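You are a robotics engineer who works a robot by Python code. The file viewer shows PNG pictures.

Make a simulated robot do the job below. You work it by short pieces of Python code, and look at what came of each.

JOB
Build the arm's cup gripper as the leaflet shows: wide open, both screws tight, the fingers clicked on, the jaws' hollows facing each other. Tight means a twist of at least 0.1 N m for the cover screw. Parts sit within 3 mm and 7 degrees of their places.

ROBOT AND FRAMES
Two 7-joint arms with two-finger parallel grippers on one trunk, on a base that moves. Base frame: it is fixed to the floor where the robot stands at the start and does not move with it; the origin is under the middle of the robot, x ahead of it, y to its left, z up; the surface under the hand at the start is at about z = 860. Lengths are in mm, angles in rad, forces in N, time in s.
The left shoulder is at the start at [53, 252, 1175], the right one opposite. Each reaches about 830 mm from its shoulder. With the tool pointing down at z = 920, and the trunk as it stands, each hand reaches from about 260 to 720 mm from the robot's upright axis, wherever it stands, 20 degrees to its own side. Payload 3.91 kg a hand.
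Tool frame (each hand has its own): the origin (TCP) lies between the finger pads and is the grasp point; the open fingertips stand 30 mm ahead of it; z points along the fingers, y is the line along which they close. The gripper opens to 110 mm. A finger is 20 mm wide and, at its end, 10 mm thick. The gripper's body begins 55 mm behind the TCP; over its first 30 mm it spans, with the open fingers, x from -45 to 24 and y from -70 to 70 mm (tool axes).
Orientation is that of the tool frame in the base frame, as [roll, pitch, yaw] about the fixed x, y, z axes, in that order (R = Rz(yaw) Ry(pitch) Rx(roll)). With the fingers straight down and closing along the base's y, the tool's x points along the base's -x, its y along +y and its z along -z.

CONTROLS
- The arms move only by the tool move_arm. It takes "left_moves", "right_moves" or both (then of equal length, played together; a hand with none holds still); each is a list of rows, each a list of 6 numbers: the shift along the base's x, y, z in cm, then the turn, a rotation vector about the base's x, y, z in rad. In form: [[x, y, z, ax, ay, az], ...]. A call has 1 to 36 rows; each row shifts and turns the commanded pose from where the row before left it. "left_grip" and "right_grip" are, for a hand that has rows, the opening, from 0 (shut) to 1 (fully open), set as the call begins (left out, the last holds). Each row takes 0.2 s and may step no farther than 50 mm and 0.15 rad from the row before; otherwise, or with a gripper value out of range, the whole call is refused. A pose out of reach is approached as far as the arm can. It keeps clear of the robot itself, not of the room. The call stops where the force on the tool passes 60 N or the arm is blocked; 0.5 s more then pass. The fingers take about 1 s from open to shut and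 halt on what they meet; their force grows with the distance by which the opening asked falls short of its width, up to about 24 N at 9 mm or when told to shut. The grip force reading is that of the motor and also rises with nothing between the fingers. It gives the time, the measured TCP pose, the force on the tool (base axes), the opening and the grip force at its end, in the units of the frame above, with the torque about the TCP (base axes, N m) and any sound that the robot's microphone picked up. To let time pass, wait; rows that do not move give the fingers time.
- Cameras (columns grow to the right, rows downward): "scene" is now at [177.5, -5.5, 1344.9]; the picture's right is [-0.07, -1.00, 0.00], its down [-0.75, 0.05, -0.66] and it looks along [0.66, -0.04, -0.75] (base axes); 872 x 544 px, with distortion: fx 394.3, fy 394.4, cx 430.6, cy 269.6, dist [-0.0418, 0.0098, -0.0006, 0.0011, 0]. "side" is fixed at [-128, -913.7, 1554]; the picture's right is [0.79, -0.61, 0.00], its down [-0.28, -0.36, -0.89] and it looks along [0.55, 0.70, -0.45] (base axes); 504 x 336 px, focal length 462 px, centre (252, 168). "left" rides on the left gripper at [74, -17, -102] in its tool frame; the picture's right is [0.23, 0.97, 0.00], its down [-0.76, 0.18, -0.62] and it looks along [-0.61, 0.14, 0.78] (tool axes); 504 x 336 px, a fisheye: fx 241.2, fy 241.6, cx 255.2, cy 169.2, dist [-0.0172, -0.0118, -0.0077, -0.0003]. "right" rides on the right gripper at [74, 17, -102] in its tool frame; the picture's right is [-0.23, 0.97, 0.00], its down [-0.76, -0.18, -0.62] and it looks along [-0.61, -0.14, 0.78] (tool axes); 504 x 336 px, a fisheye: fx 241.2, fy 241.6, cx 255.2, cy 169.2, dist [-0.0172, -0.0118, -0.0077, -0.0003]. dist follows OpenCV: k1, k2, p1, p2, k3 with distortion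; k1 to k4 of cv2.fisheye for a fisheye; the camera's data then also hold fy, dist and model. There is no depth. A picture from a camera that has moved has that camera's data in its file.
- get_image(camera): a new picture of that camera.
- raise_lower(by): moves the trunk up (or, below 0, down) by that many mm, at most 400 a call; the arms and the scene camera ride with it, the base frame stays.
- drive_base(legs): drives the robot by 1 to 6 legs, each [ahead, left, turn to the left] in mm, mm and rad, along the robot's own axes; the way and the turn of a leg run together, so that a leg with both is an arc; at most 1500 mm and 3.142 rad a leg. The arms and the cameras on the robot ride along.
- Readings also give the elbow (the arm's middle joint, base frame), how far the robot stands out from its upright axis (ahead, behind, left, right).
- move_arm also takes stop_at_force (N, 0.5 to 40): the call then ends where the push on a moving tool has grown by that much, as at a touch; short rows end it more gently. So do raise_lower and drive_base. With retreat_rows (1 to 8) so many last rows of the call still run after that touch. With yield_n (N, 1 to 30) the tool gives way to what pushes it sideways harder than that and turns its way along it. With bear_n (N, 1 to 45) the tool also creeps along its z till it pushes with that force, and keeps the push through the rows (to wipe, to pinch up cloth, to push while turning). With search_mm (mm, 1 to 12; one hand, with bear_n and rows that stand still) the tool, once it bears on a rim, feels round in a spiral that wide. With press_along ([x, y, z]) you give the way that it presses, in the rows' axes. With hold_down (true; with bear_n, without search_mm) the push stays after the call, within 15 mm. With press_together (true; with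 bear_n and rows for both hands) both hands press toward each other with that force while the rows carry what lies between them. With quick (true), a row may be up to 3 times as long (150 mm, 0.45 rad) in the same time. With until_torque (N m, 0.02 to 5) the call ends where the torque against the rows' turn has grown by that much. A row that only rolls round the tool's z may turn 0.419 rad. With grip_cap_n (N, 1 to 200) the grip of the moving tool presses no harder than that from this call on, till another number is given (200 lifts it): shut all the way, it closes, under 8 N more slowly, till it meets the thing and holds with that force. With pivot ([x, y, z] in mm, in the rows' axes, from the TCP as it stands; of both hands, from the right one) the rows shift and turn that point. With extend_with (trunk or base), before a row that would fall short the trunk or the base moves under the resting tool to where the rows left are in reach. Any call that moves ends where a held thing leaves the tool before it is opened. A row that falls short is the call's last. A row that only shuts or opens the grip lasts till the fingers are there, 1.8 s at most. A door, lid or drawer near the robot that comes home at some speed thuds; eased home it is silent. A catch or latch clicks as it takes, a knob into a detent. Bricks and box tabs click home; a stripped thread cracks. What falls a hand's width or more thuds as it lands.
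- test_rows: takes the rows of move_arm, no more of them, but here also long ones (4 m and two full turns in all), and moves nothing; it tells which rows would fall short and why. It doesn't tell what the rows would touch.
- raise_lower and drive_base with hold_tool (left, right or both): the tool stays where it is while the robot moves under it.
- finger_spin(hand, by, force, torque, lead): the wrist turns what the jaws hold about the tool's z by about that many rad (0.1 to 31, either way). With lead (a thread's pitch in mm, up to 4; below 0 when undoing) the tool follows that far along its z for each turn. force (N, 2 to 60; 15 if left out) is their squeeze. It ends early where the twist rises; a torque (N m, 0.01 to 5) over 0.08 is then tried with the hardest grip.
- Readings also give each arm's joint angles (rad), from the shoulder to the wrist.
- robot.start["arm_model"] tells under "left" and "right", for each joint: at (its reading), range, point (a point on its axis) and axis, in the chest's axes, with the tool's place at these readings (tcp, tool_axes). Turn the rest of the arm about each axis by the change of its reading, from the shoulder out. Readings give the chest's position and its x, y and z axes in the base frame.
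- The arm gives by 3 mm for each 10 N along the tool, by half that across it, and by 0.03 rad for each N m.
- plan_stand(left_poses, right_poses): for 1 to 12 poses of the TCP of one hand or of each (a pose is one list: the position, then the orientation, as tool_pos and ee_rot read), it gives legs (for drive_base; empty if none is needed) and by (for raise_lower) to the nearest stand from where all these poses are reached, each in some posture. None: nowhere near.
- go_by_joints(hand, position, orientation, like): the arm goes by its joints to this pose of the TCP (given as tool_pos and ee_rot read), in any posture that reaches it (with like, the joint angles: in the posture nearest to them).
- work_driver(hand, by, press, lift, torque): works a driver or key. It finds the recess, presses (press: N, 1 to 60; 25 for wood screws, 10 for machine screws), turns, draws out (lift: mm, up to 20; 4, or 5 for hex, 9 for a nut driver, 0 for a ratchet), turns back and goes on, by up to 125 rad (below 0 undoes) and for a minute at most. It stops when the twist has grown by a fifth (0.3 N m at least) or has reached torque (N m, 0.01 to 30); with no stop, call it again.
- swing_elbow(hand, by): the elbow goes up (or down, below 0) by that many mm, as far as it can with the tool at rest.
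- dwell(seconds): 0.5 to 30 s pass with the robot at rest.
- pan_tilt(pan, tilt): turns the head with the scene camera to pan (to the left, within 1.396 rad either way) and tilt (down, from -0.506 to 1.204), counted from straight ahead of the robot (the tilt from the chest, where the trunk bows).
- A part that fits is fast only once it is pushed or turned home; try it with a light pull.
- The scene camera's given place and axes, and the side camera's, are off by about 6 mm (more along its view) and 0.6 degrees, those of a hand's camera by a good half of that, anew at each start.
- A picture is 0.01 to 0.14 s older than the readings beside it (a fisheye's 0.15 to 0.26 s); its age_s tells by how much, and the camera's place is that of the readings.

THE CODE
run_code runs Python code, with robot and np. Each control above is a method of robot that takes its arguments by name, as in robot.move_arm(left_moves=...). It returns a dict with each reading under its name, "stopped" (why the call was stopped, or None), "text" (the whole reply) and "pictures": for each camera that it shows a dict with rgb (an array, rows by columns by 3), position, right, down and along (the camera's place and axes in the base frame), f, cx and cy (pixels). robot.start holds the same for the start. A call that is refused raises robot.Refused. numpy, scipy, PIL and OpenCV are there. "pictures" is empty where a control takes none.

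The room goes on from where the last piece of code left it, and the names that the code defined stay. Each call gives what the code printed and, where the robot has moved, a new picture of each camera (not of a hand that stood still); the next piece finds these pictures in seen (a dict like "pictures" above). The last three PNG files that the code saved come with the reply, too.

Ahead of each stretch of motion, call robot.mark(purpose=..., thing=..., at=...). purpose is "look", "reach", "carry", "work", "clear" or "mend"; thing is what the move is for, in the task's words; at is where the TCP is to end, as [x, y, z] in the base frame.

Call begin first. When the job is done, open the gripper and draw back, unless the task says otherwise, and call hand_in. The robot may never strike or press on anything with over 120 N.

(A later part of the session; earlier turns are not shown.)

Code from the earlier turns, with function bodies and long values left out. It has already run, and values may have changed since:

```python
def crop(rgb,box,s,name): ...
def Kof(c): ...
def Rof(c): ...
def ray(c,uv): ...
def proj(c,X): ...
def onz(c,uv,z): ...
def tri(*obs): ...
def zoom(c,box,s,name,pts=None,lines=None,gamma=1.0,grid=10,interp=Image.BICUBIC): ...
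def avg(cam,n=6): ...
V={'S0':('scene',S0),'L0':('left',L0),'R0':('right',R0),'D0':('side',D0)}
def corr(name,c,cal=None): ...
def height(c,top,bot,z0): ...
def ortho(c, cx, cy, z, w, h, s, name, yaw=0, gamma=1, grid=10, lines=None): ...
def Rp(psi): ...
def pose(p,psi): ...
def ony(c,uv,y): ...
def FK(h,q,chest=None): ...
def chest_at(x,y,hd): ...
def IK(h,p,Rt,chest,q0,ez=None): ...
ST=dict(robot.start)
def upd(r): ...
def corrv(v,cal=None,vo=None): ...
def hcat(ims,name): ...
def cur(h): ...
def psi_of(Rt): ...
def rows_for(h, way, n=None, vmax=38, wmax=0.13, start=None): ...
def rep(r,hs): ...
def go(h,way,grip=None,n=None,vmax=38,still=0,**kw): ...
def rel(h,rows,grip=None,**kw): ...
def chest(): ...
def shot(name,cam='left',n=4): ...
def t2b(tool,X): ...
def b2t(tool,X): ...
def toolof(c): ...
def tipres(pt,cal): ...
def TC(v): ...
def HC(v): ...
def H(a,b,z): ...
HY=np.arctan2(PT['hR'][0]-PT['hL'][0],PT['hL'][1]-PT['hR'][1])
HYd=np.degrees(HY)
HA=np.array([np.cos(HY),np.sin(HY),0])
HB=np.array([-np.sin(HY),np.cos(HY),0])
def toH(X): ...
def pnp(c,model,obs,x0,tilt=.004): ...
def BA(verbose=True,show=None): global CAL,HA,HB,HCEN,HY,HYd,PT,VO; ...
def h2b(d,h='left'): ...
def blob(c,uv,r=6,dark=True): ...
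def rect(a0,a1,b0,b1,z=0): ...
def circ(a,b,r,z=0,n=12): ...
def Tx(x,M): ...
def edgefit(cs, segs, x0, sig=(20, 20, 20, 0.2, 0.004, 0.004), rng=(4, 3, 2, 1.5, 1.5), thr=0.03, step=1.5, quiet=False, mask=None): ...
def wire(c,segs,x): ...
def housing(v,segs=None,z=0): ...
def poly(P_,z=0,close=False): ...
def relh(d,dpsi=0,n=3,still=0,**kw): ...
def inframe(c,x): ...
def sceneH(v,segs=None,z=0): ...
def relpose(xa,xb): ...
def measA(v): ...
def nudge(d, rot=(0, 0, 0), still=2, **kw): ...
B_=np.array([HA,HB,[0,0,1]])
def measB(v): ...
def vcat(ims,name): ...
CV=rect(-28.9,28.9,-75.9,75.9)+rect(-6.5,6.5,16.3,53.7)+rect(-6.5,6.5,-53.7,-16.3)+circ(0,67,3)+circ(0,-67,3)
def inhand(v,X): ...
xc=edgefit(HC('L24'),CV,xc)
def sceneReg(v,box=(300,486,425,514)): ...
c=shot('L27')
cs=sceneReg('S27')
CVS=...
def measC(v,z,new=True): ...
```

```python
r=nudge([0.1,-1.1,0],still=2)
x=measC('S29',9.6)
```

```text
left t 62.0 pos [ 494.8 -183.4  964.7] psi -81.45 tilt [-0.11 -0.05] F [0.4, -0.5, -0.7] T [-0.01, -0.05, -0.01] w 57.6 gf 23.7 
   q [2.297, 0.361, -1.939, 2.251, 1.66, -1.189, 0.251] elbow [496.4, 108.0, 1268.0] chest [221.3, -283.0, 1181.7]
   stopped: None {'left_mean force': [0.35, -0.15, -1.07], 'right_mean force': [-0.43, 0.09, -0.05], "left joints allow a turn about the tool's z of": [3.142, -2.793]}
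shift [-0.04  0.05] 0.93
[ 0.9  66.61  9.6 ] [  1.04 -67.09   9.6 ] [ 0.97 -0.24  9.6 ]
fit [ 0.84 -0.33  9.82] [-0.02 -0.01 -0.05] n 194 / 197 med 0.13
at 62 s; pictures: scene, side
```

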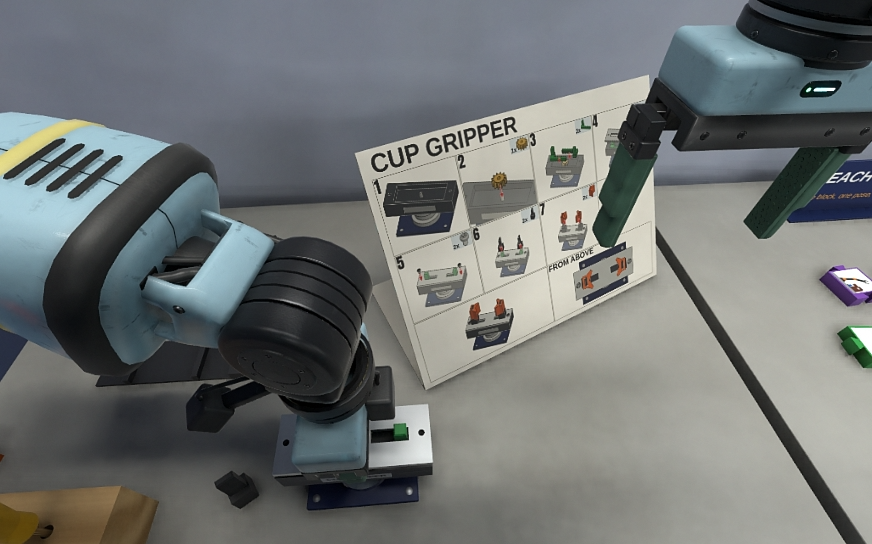

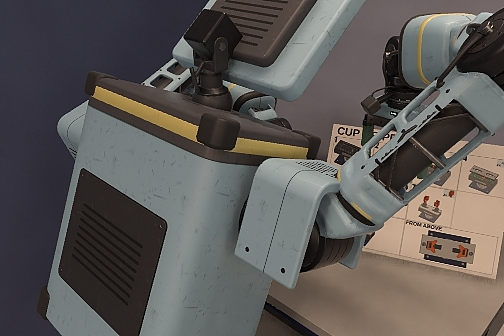

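```python
r=rel('left',[(np.array([-.55,0,0])@B_).tolist(),[0,0,0],[0,0,-1.5],[0,0,-1.5],[0,0,-1.2],[0,0,0],[0,0,0]])
x=measC('S30',9.7+cur('left')[0][2]-964.7)
```

```text
left t 63.5 pos [ 492.8 -183.9  964.5] psi -81.51 tilt [-0.01  0.09] F [0.3, 1.7, 11.0] T [0.05, 0.13, 0.02] w 57.6 gf 23.7 
   q [2.293, 0.361, -1.939, 2.251, 1.658, -1.19, 0.253] elbow [491.7, 102.3, 1264.6] chest [220.8, -282.9, 1181.8]
   stopped: None {'left_mean force': [-0.08, 2.0, 11.33], 'right_mean force': [0.06, 0.11, -0.3], "left joints allow a turn about the tool's z of": [3.142, -2.793]}
shift [ 0.04 -0.38] 0.91
[-0.33 66.48  9.5 ] [ -0.31 -67.01   9.5 ] [-0.32 -0.27  9.5 ]
fit [-0.1  -0.23  8.78] [-0.04  0.01 -0.03] n 196 / 197 med 0.13
at 64 s; pictures: scene, side
```

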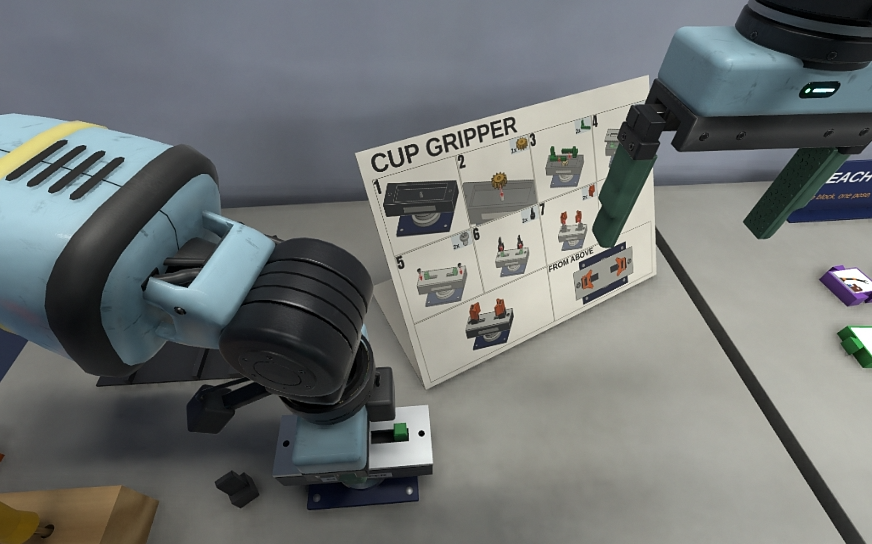

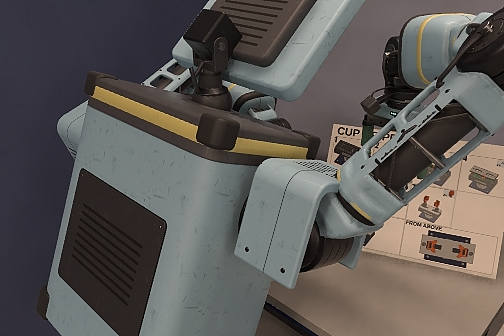

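```python
r=rel('left',[[0,0,1.8]])
r=rel('left',[[0,0,0],[0,0,0],[0,0,0]],grip=66/110)
x=measC('S31',6.5)
c=shot('L31');xc2=edgefit(HC('L31'),CV,xc)
cs=sceneReg('S31');zoom(cs,(245,380,445,520),8,'b.png',grid=10,gamma=.6);zoom(c,(270,10,310,50),20,'a.png',grid=10,gamma=.4)
```

```text
left t 63.9 pos [ 492.8 -183.9  964.5] psi -81.51 tilt [-0.01  0.09] F [-0.1, 0.8, 5.1] T [0.03, 0.05, -0.02] w 57.6 gf 23.4 
   q [2.295, 0.361, -1.939, 2.253, 1.658, -1.19, 0.253] elbow [493.6, 106.1, 1265.1] chest [221.1, -283.0, 1181.7]
   stopped: None {"left joints allow a turn about the tool's z of": [3.142, -2.793]}
left t 65.3 pos [ 492.6 -183.8  964.6] psi -81.51 tilt [-0.13  0.07] F [0.3, -0.2, 0.1] T [0.02, 0.0, 0.0] w 66.5 gf 0.0 
   q [2.295, 0.361, -1.939, 2.255, 1.658, -1.19, 0.255] elbow [494.0, 104.3, 1267.0] chest [221.2, -283.0, 1181.7]
   stopped: None {'left_mean force': [0.12, -0.04, 0.0], 'right_mean force': [-0.21, -0.05, -0.05], "left joints allow a turn about the tool's z of": [3.142, -2.793]}
shift [ 0.07 -0.09] 0.86
[-0.06 66.68  6.5 ] [ -0.39 -66.77   6.5 ] [-0.22 -0.05  6.5 ]
fit [-0.06 -0.05  6.17] [-0.16 -0.01 -0.05] n 196 / 197 med 0.13
fit [ -0.24   0.55 -26.62] [89.75  0.13  0.06] n 315 / 430 med 0.25
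shift [ 0.07 -0.09] 0.86
at 65 s; pictures: scene, left, side, b.png, a.png
```

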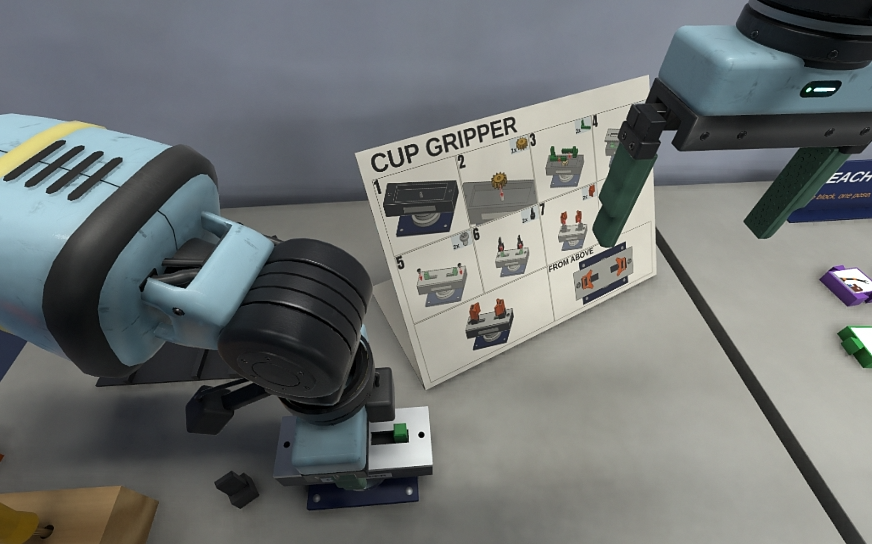

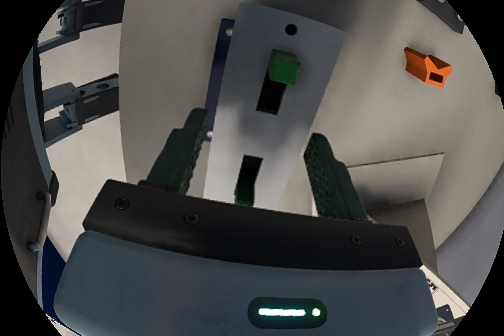

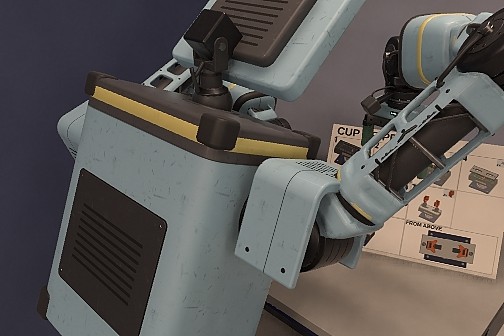

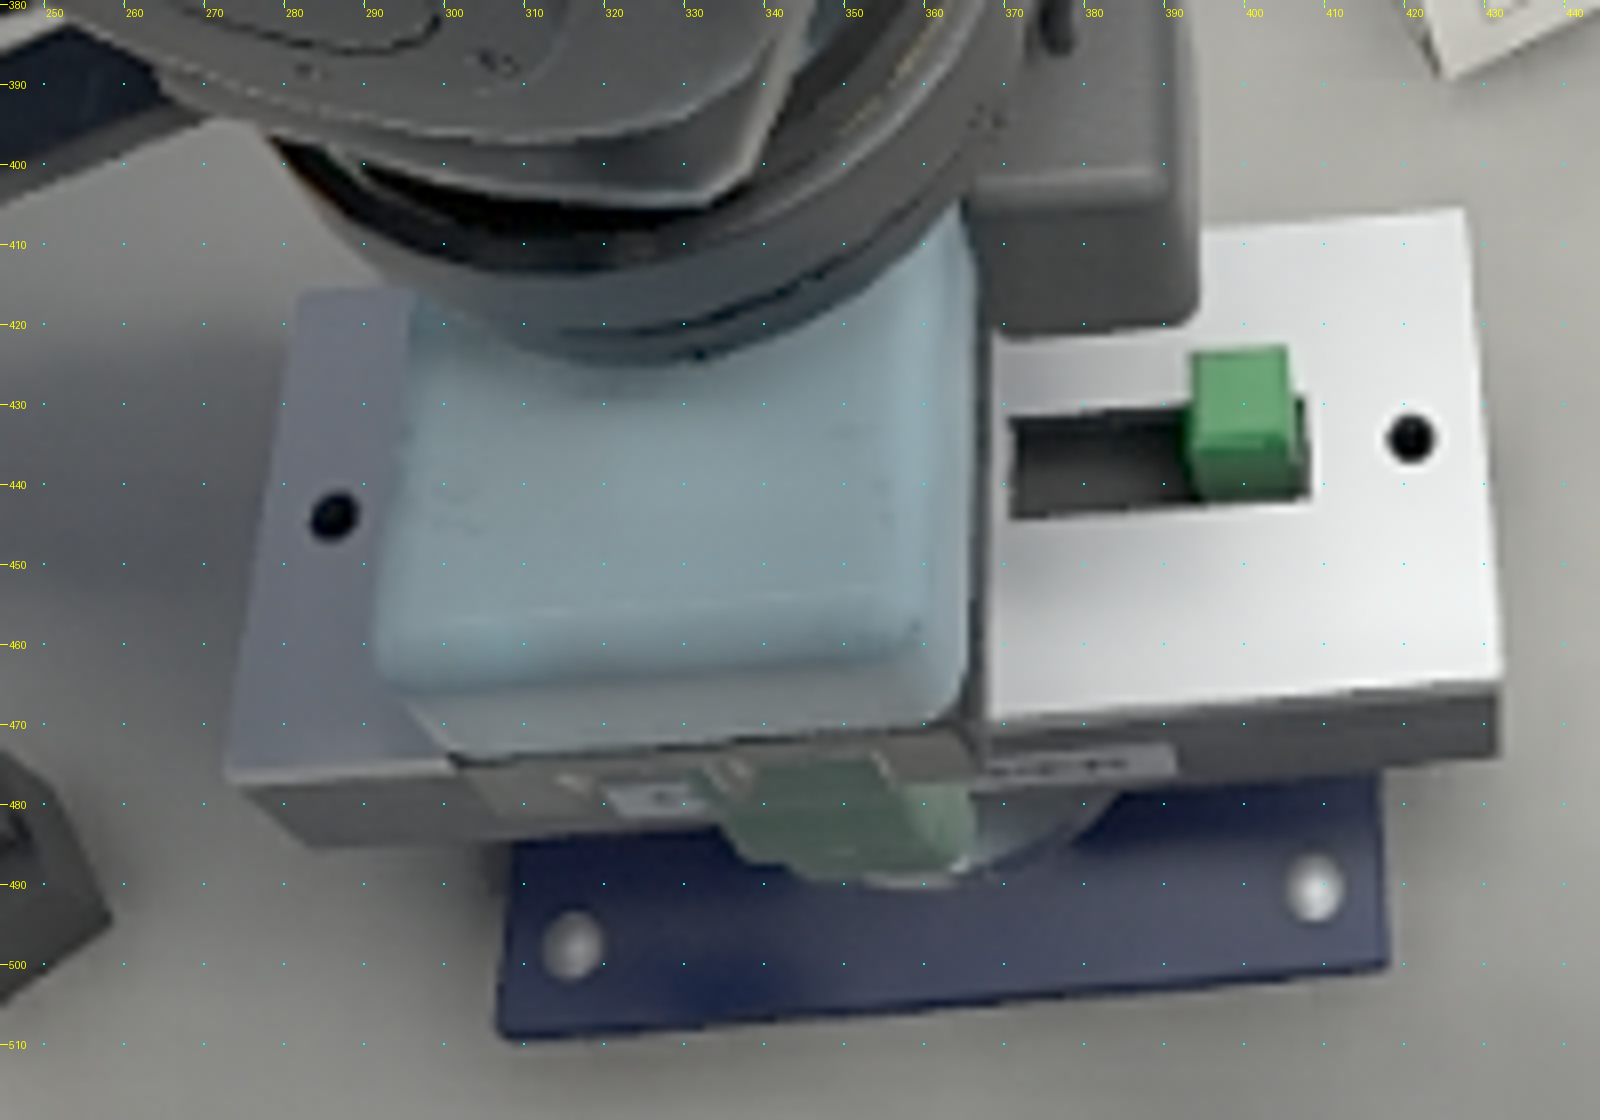

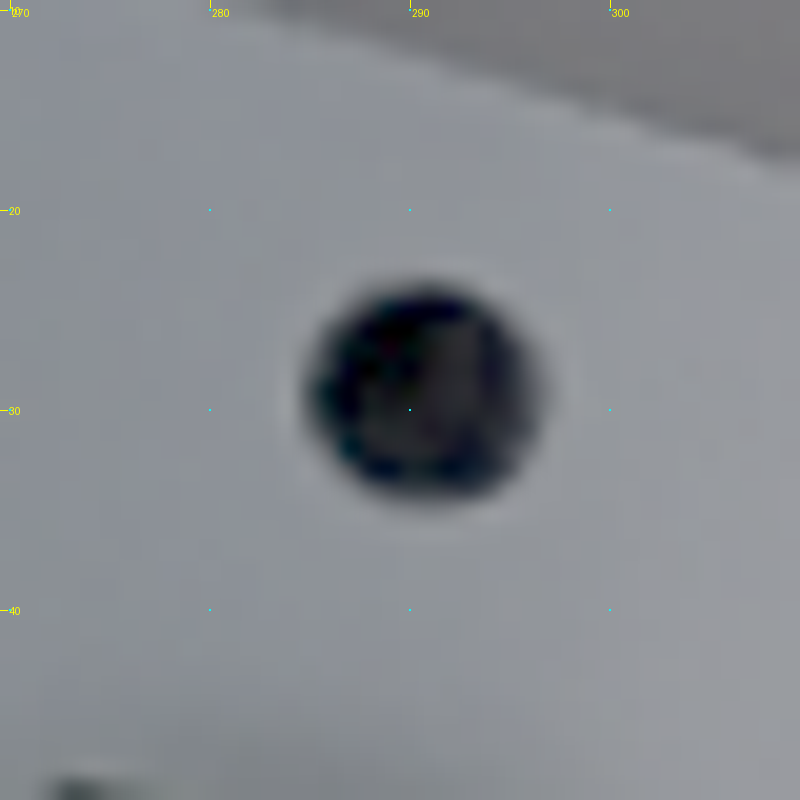

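```python
red=PT['red'];print(red,PT['yel'],PT['s1'],PT['s2'])
c0=corrv('S0');l0=corrv('L0')
print('hole',onz(c0,(259,392.3),928),onz(corrv('R0'),(459,46.5),928))
hcat([ortho(c0,red[0],red[1],red[2]-4,80,80,9,None,yaw=HY,grid=5),ortho(l0,red[0],red[1],red[2]-4,80,80,9,None,yaw=HY,grid=5)],'a.png')
def onplane(c,uv,p,n): d=ray(c,uv);return c['position']+d*np.dot(p-c['position'],n)/np.dot(d,n)
for uv in [(238,317),(235,341),(259.5,374.5),(260.5,351),(261.5,386)]: X=onplane(c0,uv,red-22*HB,HB);print(uv,(X-red)@HA,X[2])
def longrows(way,start=None):
    p,Rt=start or cur('left');s=psi_of(Rt);o=[]
    for q,t in way:
        t=s if t is None else t;o.append(list((np.array(q,float)-p)/10)+[0,0,float(np.radians(t-s))]);p=np.array(q,float);s=t
    return o
R2=red[:2].tolist()
seq=[(H(0,0,1010),None),((510,0,1110),-40),((450,140,1135),0),(R2+[1130],HYd),(R2+[1045],None),(R2+[1130],None),((500,170,1130),None),((604,-2,1070),None),((604,-2,1040),None),((604,-2,1100),None),(H(0,67,1140),None),(H(0,67,1100),None),(H(0,67,1140),None),((637,3,1070),None),((637,3,1040),None),((600,-30,1160),None),(H(0,-67,1160),None),(H(0,-67,1100),None),(H(0,-67,1160),None),((500,170,1130),None),(R2+[1130],None),(R2+[1045],None)]
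print(robot.test_rows(left_moves=longrows(seq))['text'])
```

```text
[ 381.39  168.61 1083.09] [ 392.38   86.07 1053.4 ] [636.51   1.87 878.29] [602.85  -2.67 877.27]
hole [383.33 168.67 928.  ] [383.36 172.48 928.  ]
(238, 317) 11.45004248762639 1053.7246987983967
(235, 341) -14.135152111431614 1054.4673829949431
(259.5, 374.5) -13.363390691763104 991.526870237341
(260.5, 351) 12.410707218574125 992.4710995457854
(261.5, 386) -22.04865406705775 984.348521031204
every row is in reach
at 65 s; pictures: scene, side, a.png
```

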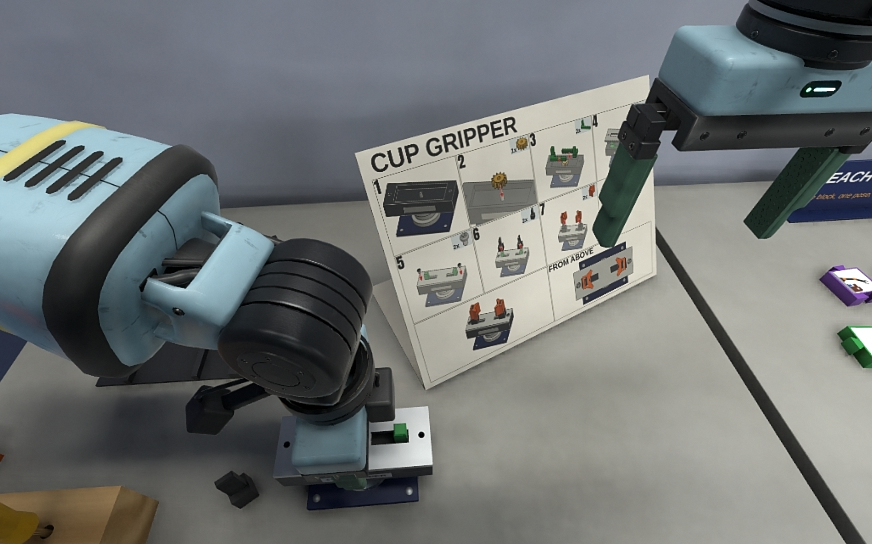

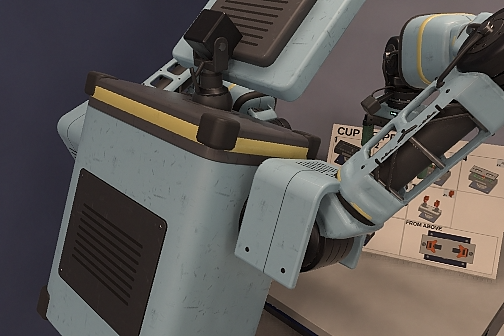

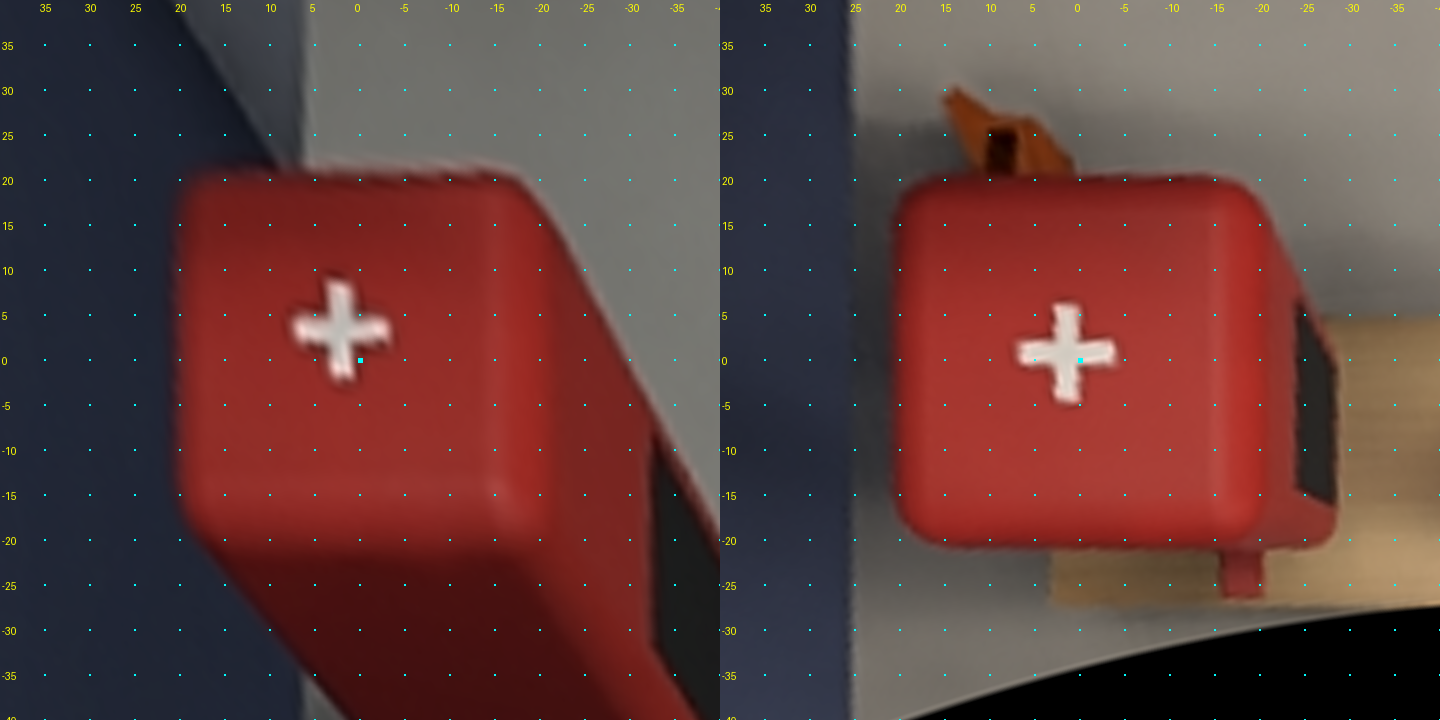

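```python
robot.mark(purpose='reach',thing='electric driver',at=R2+[1037])
w=[(H(0,0,1005),None),((500,-70,1085),-55),((455,105,1135),-10),(R2+[1126],HYd)]
print(robot.test_rows(left_moves=rows_for('left',w,vmax=32)+[[0,0,-9,0,0,0],[0,0,9,0,0,0]])['text'])
r=go('left',w,vmax=32,still=3)
c=shot('L32')
d=inhand('L32',red);print(d)
hcat([zoom(c,(150,20,380,200),4,None,grid=10,gamma=.7,pts=[proj(c,red)]),ortho(HC('L32'),0,0,d[2],80,80,8,None,grid=5)],'a.png')
```

```text
every row is in reach
left t 69.4 pos [ 383.8  168.1 1122. ] psi 8.17 tilt [0.24 0.21] F [-0.4, 0.0, 0.6] T [-0.01, -0.01, 0.0] w 66.5 gf 0.0 
   q [2.375, 1.698, -1.408, 2.354, 1.957, -2.004, 0.737] elbow [142.5, 300.2, 1171.7] chest [218.7, -281.3, 1182.7]
   stopped: None {'left_mean force': [-0.01, 0.16, -0.09], 'right_mean force': [-0.27, -0.29, -0.02], "left joints allow a turn about the tool's z of": [3.665, -2.269]}
[ -2.34   0.24 -39.19]
at 69 s; pictures: scene, left, side, a.png
```

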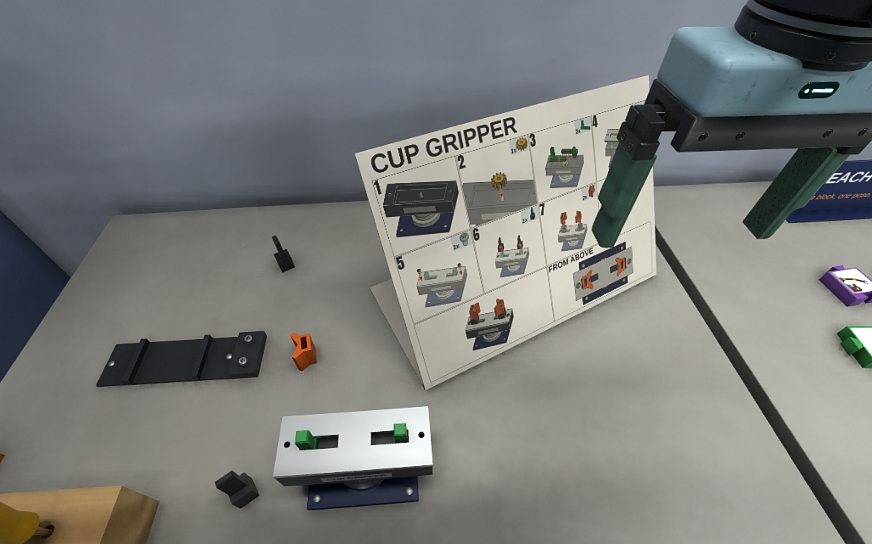

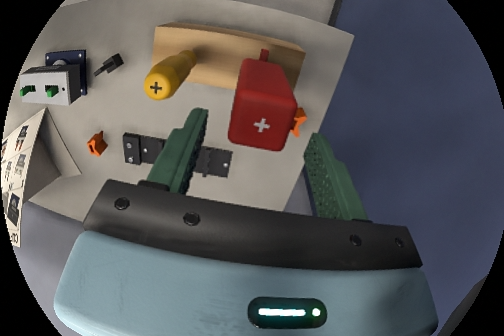

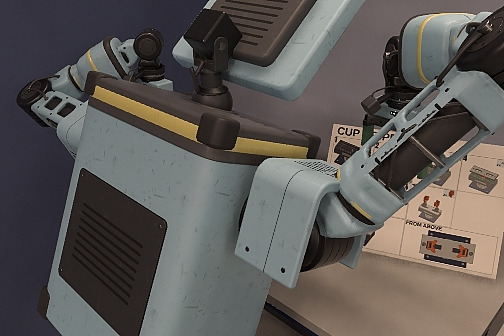

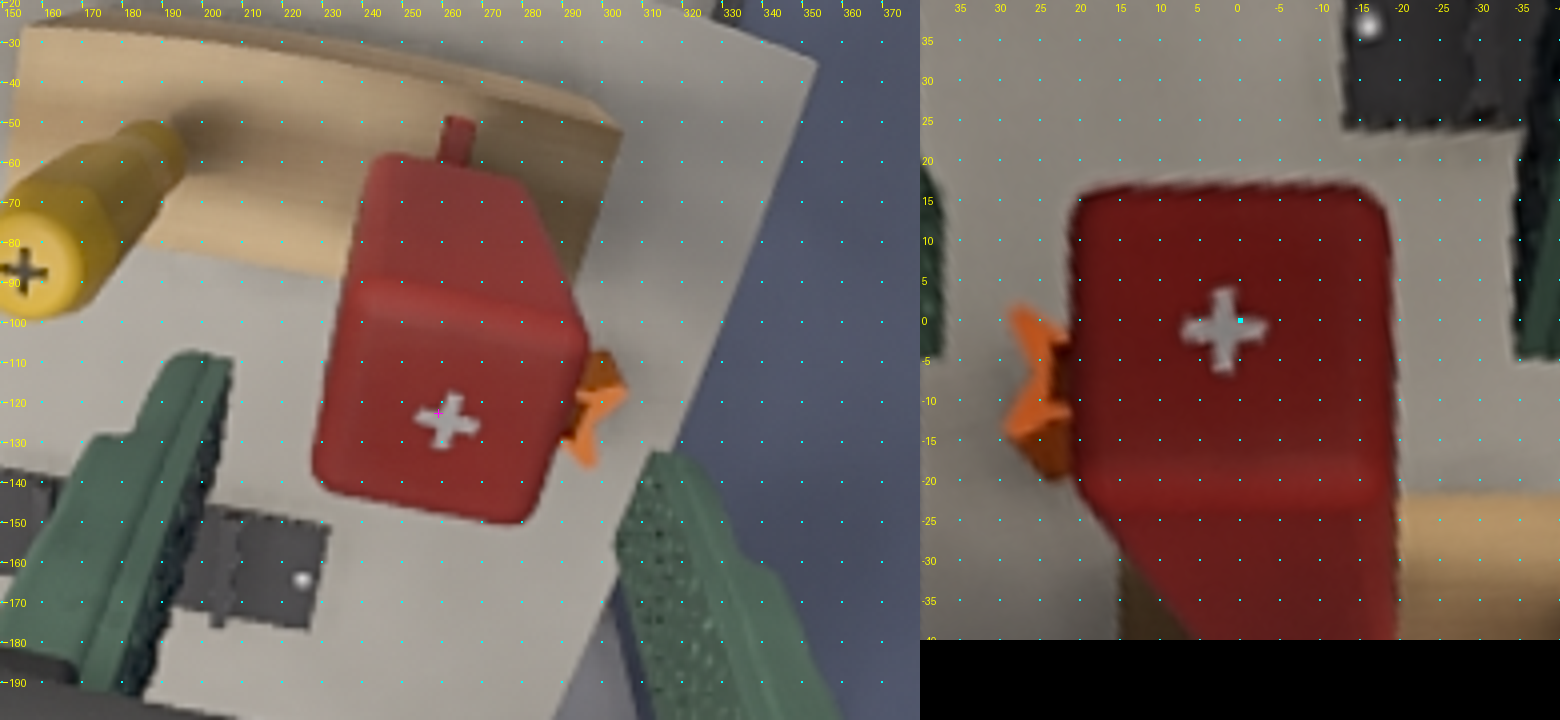

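```python
r=relh([-1.0,1.8,-84],0.7,n=4,still=2)
c=shot('L33')
d=inhand('L33',red);print(d)
hcat([zoom(c,(150,40,380,260),4,None,grid=10,gamma=.7,pts=[proj(c,red)]),ortho(HC('L33'),0,0,d[2],80,80,8,None,grid=5)],'a.png')
c=corrv('L32');zoom(c,(10,40,170,180),9,'b.png',grid=10,gamma=.7,pts=proj(c,list(PT.values())))
```

```text
left t 70.7 pos [ 383.9  171.3 1039.9] psi 8.51 tilt [0.18 0.2 ] F [-0.5, 0.4, -1.1] T [0.05, 0.02, 0.02] w 66.5 gf 0.0 
   q [2.206, 1.805, -1.553, 2.447, 1.728, -1.778, 0.663] elbow [110.2, 290.9, 1163.9] chest [218.5, -281.3, 1182.8]
   stopped: None {'left_mean force': [-0.33, 0.1, -0.43], 'right_mean force': [-0.12, -0.1, 0.16], "left joints allow a turn about the tool's z of": [3.665, -2.269]}
[-1.65 -0.04 44.22]
at 71 s; pictures: scene, left, side, a.png, b.png
```

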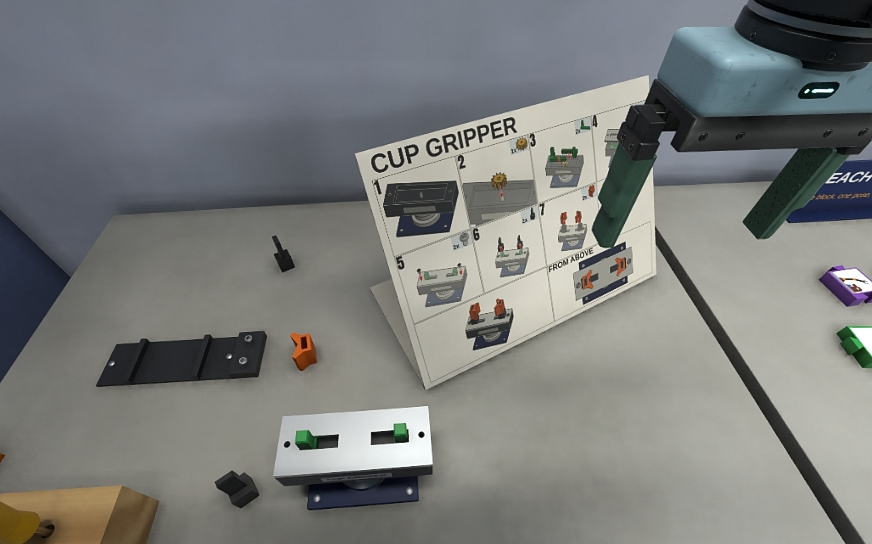

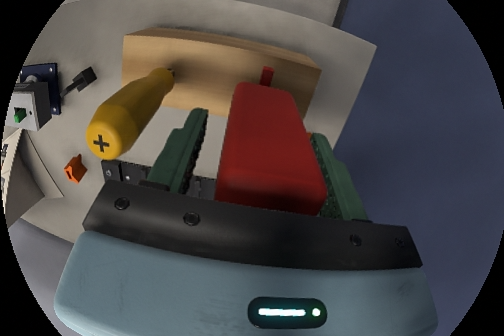

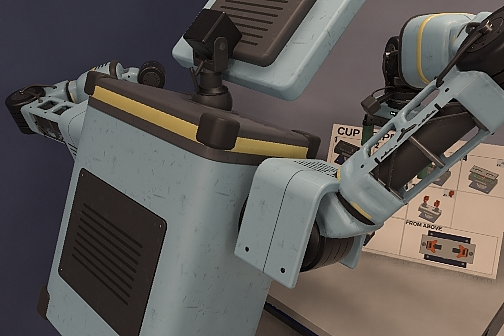

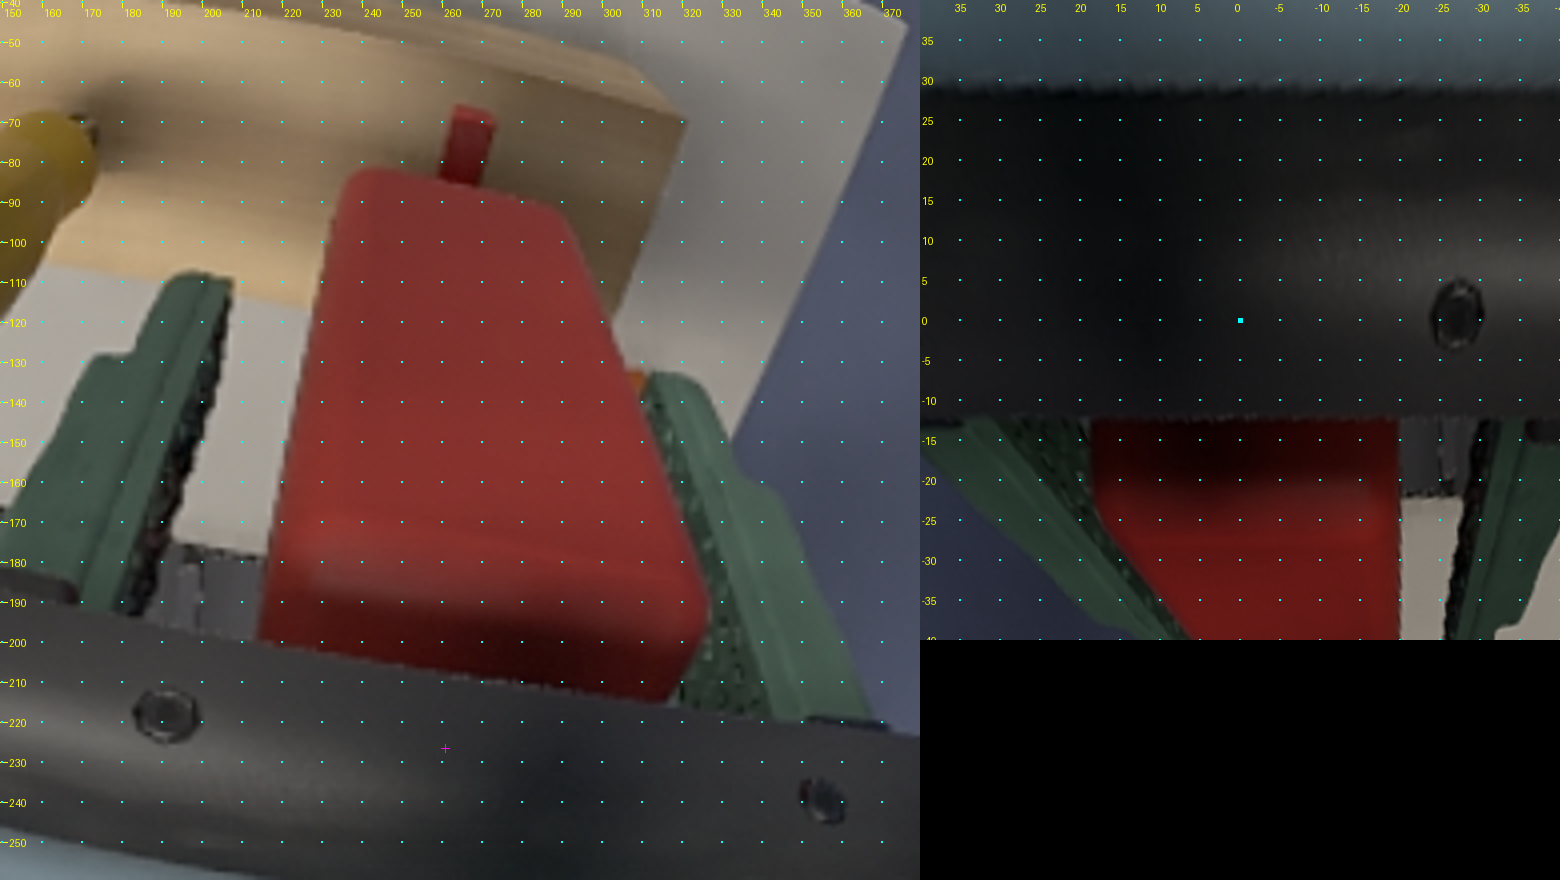

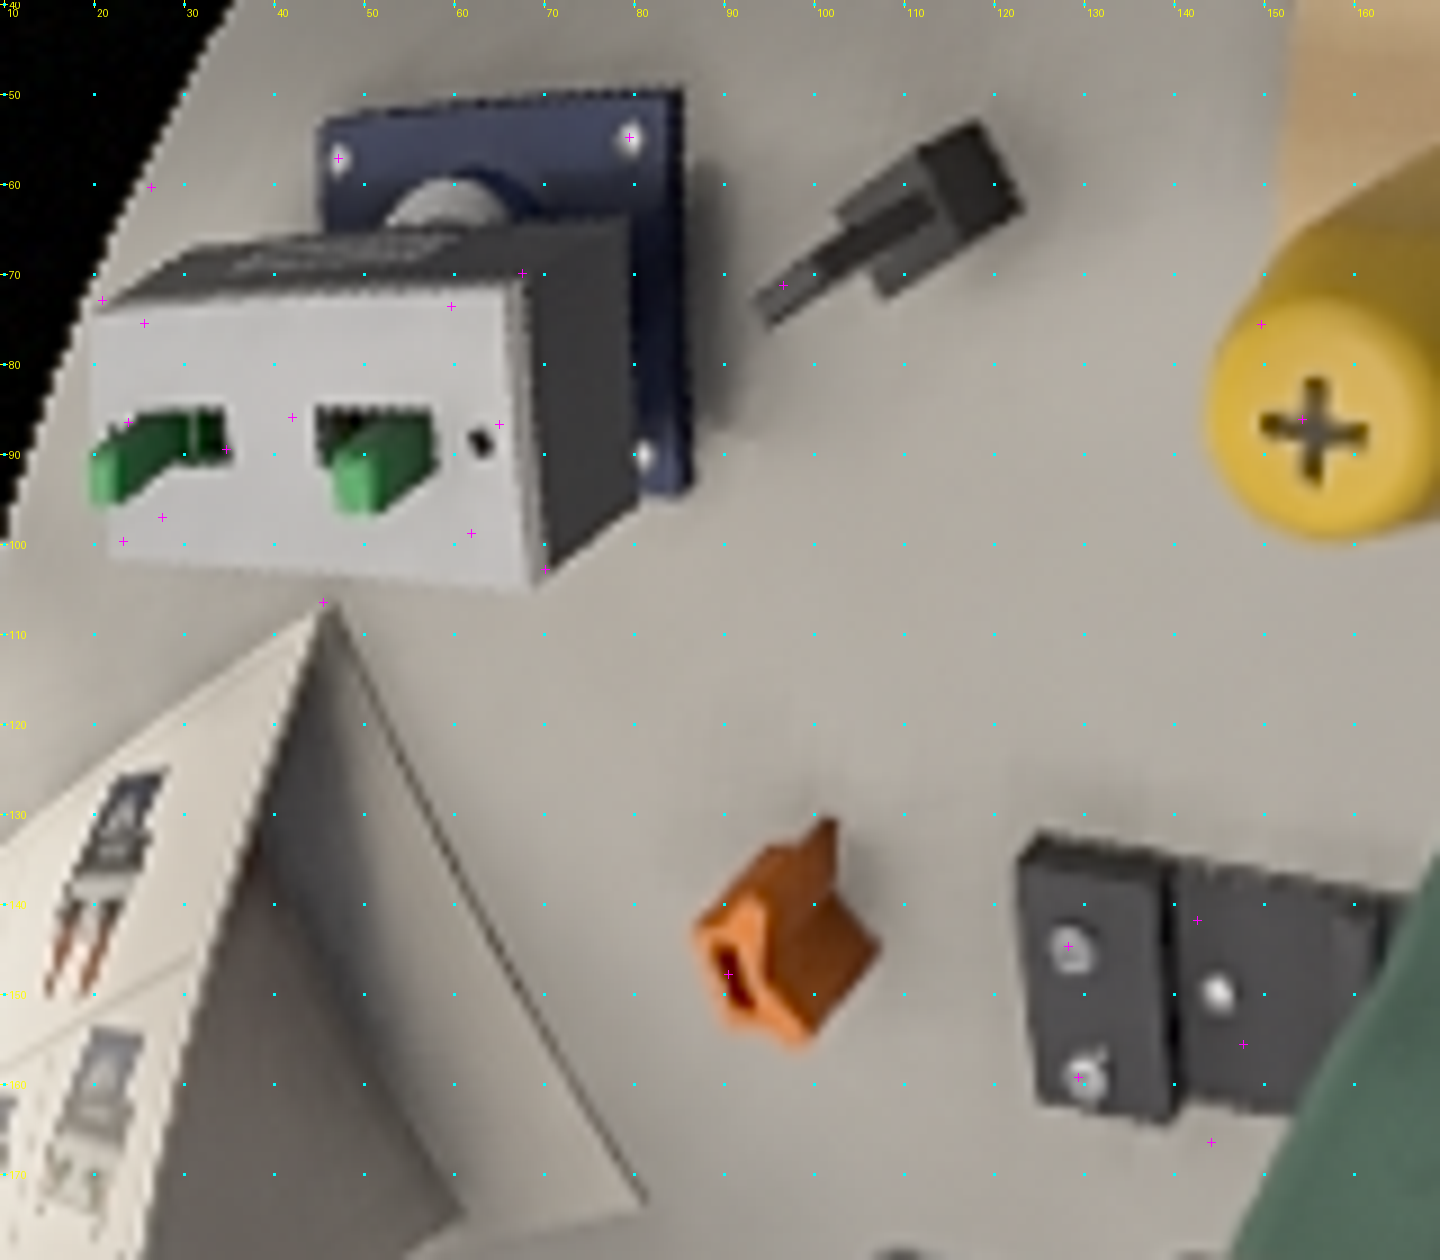

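```python
r=rel('left',[[0,0,0]],grip=0)
assert 36<ST['left_width']<46
shot('L34');HOME=cur('left')
s2=PT['s2'];p=HOME[0]
robot.mark(purpose='carry',thing='electric driver to the first screw',at=[s2[0],s2[1],1040])
w=[(p+[0,0,45],None),(p+[2,0,74],None),((450,160,1120),4),((560,45,1105),-25),((s2[0],s2[1],1078),-35)]
print(robot.test_rows(left_moves=rows_for('left',w,vmax=28))['text'])
r=go('left',w,vmax=28,still=3)
c=shot('L35');cs=shot('S35','scene')
p=cur('left')[0];ax=[p-[0,0,k] for k in range(60,190,20)]
hcat([zoom(c,(200,10,330,130),7,None,grid=10,gamma=.6,pts=proj(c,ax+[PT['s1'],s2])),zoom(cs,(150,270,290,400),6,None,grid=10,gamma=.6,pts=proj(cs,ax+[PT['s1'],s2]))],'a.png')
```

```text
left t 71.8 pos [ 382.4  169.8 1040.1] psi 8.51 tilt [0.18 0.2 ] F [-0.1, -0.5, 0.8] T [0.0, -0.01, 0.0] w 41.6 gf 23.6 
   q [2.206, 1.808, -1.552, 2.449, 1.73, -1.778, 0.661] elbow [108.1, 292.3, 1164.3] chest [218.5, -281.3, 1182.7]
   stopped: None {'left_mean force': [0.01, -0.24, 0.19], 'right_mean force': [0.07, -0.23, 0.21], "left joints allow a turn about the tool's z of": [3.665, -2.269]}
every row is in reach
left t 75.7 pos [ 602.6   -2.2 1078. ] psi -34.64 tilt [0.19 0.22] F [0.2, -0.1, -3.5] T [0.0, -0.02, 0.0] w 41.6 gf 24.1 
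   q [2.133, 0.841, -1.491, 1.934, 1.749, -1.724, 0.365] elbow [410.2, 229.7, 1216.0] chest [219.5, -281.8, 1182.3]
   stopped: None {'left_mean force': [-0.02, -0.23, -3.12], 'right_mean force': [-0.02, -0.46, -0.04], "left joints allow a turn about the tool's z of": [3.316, -2.618]}
at 76 s; pictures: scene, left, side, a.png
```

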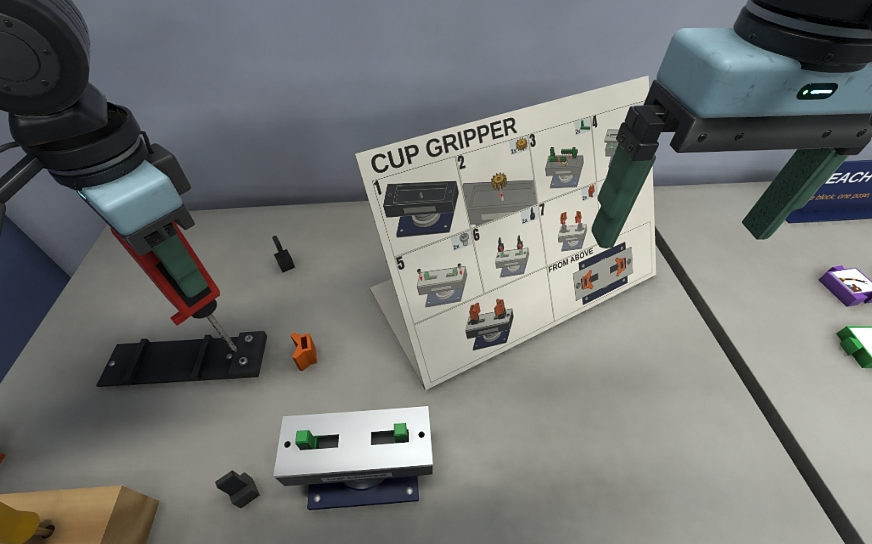

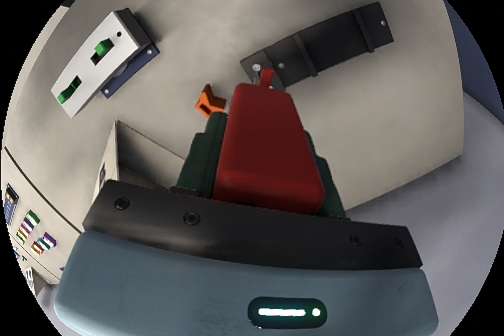

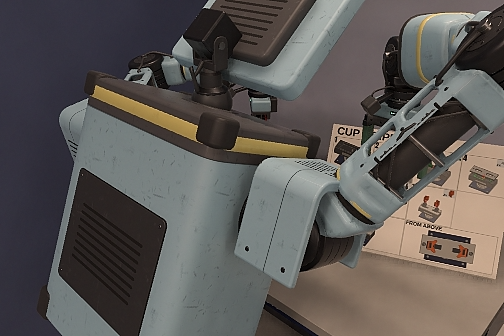

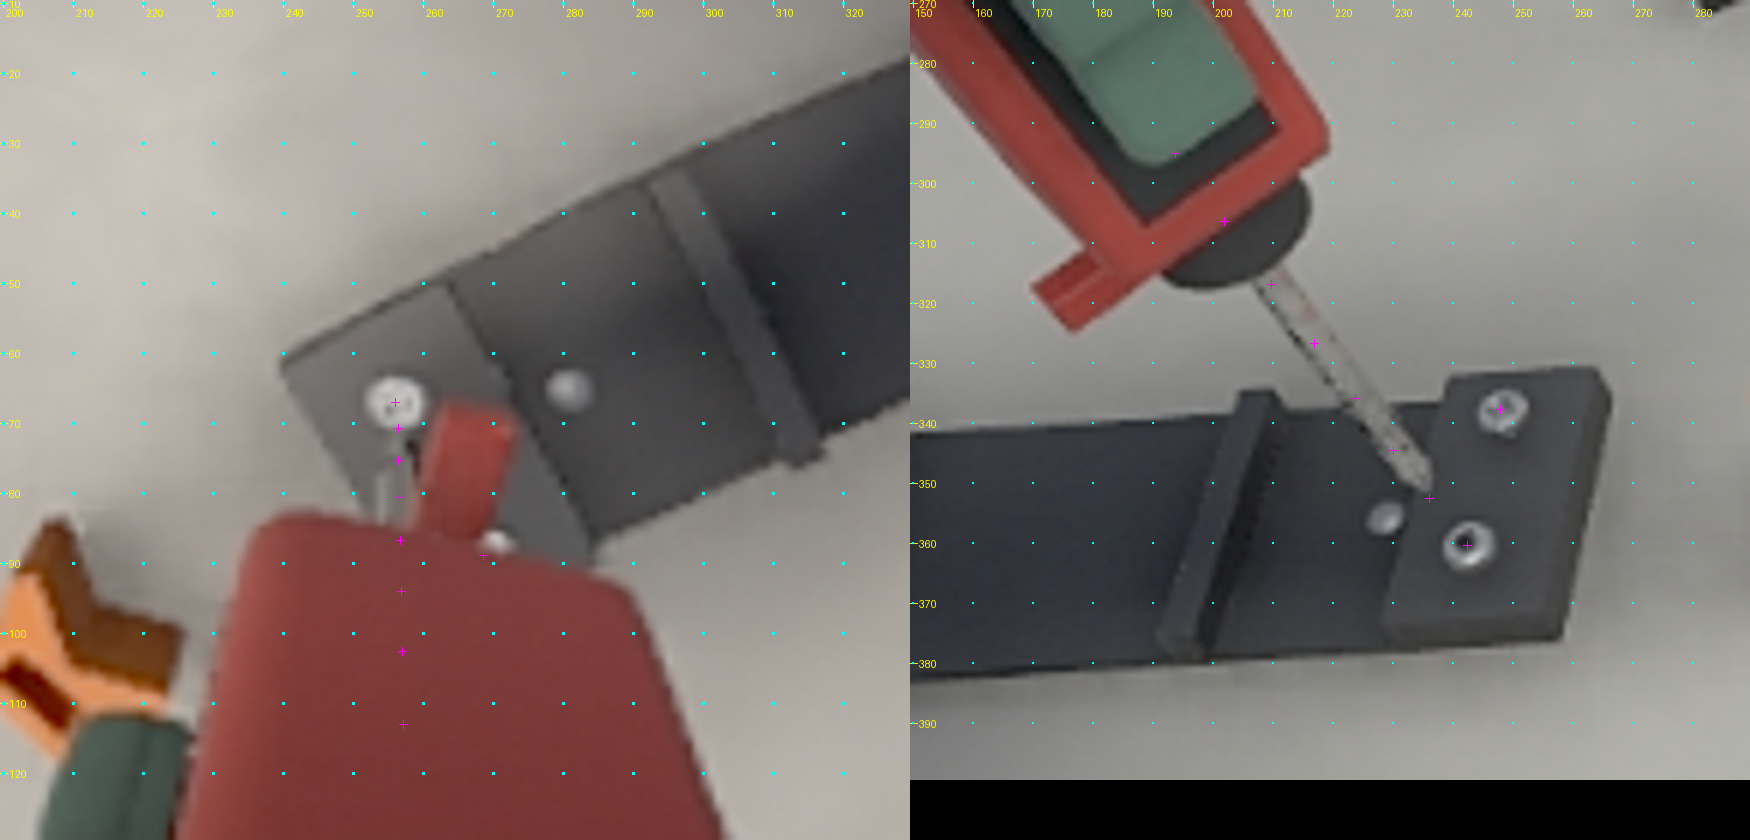

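```python
c=shot('L35',n=8);cs=shot('S35','scene',n=8)
hcat([zoom(c,(240,55,275,92),22,None,grid=5,gamma=.7),zoom(cs,(218,330,255,367),22,None,grid=5,gamma=.7)],'a.png')
hcat([zoom(V[v][1],(205,55,335,220),5,None,grid=10,gamma=.7) for v in ('L34','L35')],'b.png')
```

```text
at 76 s; pictures: a.png, b.png
```

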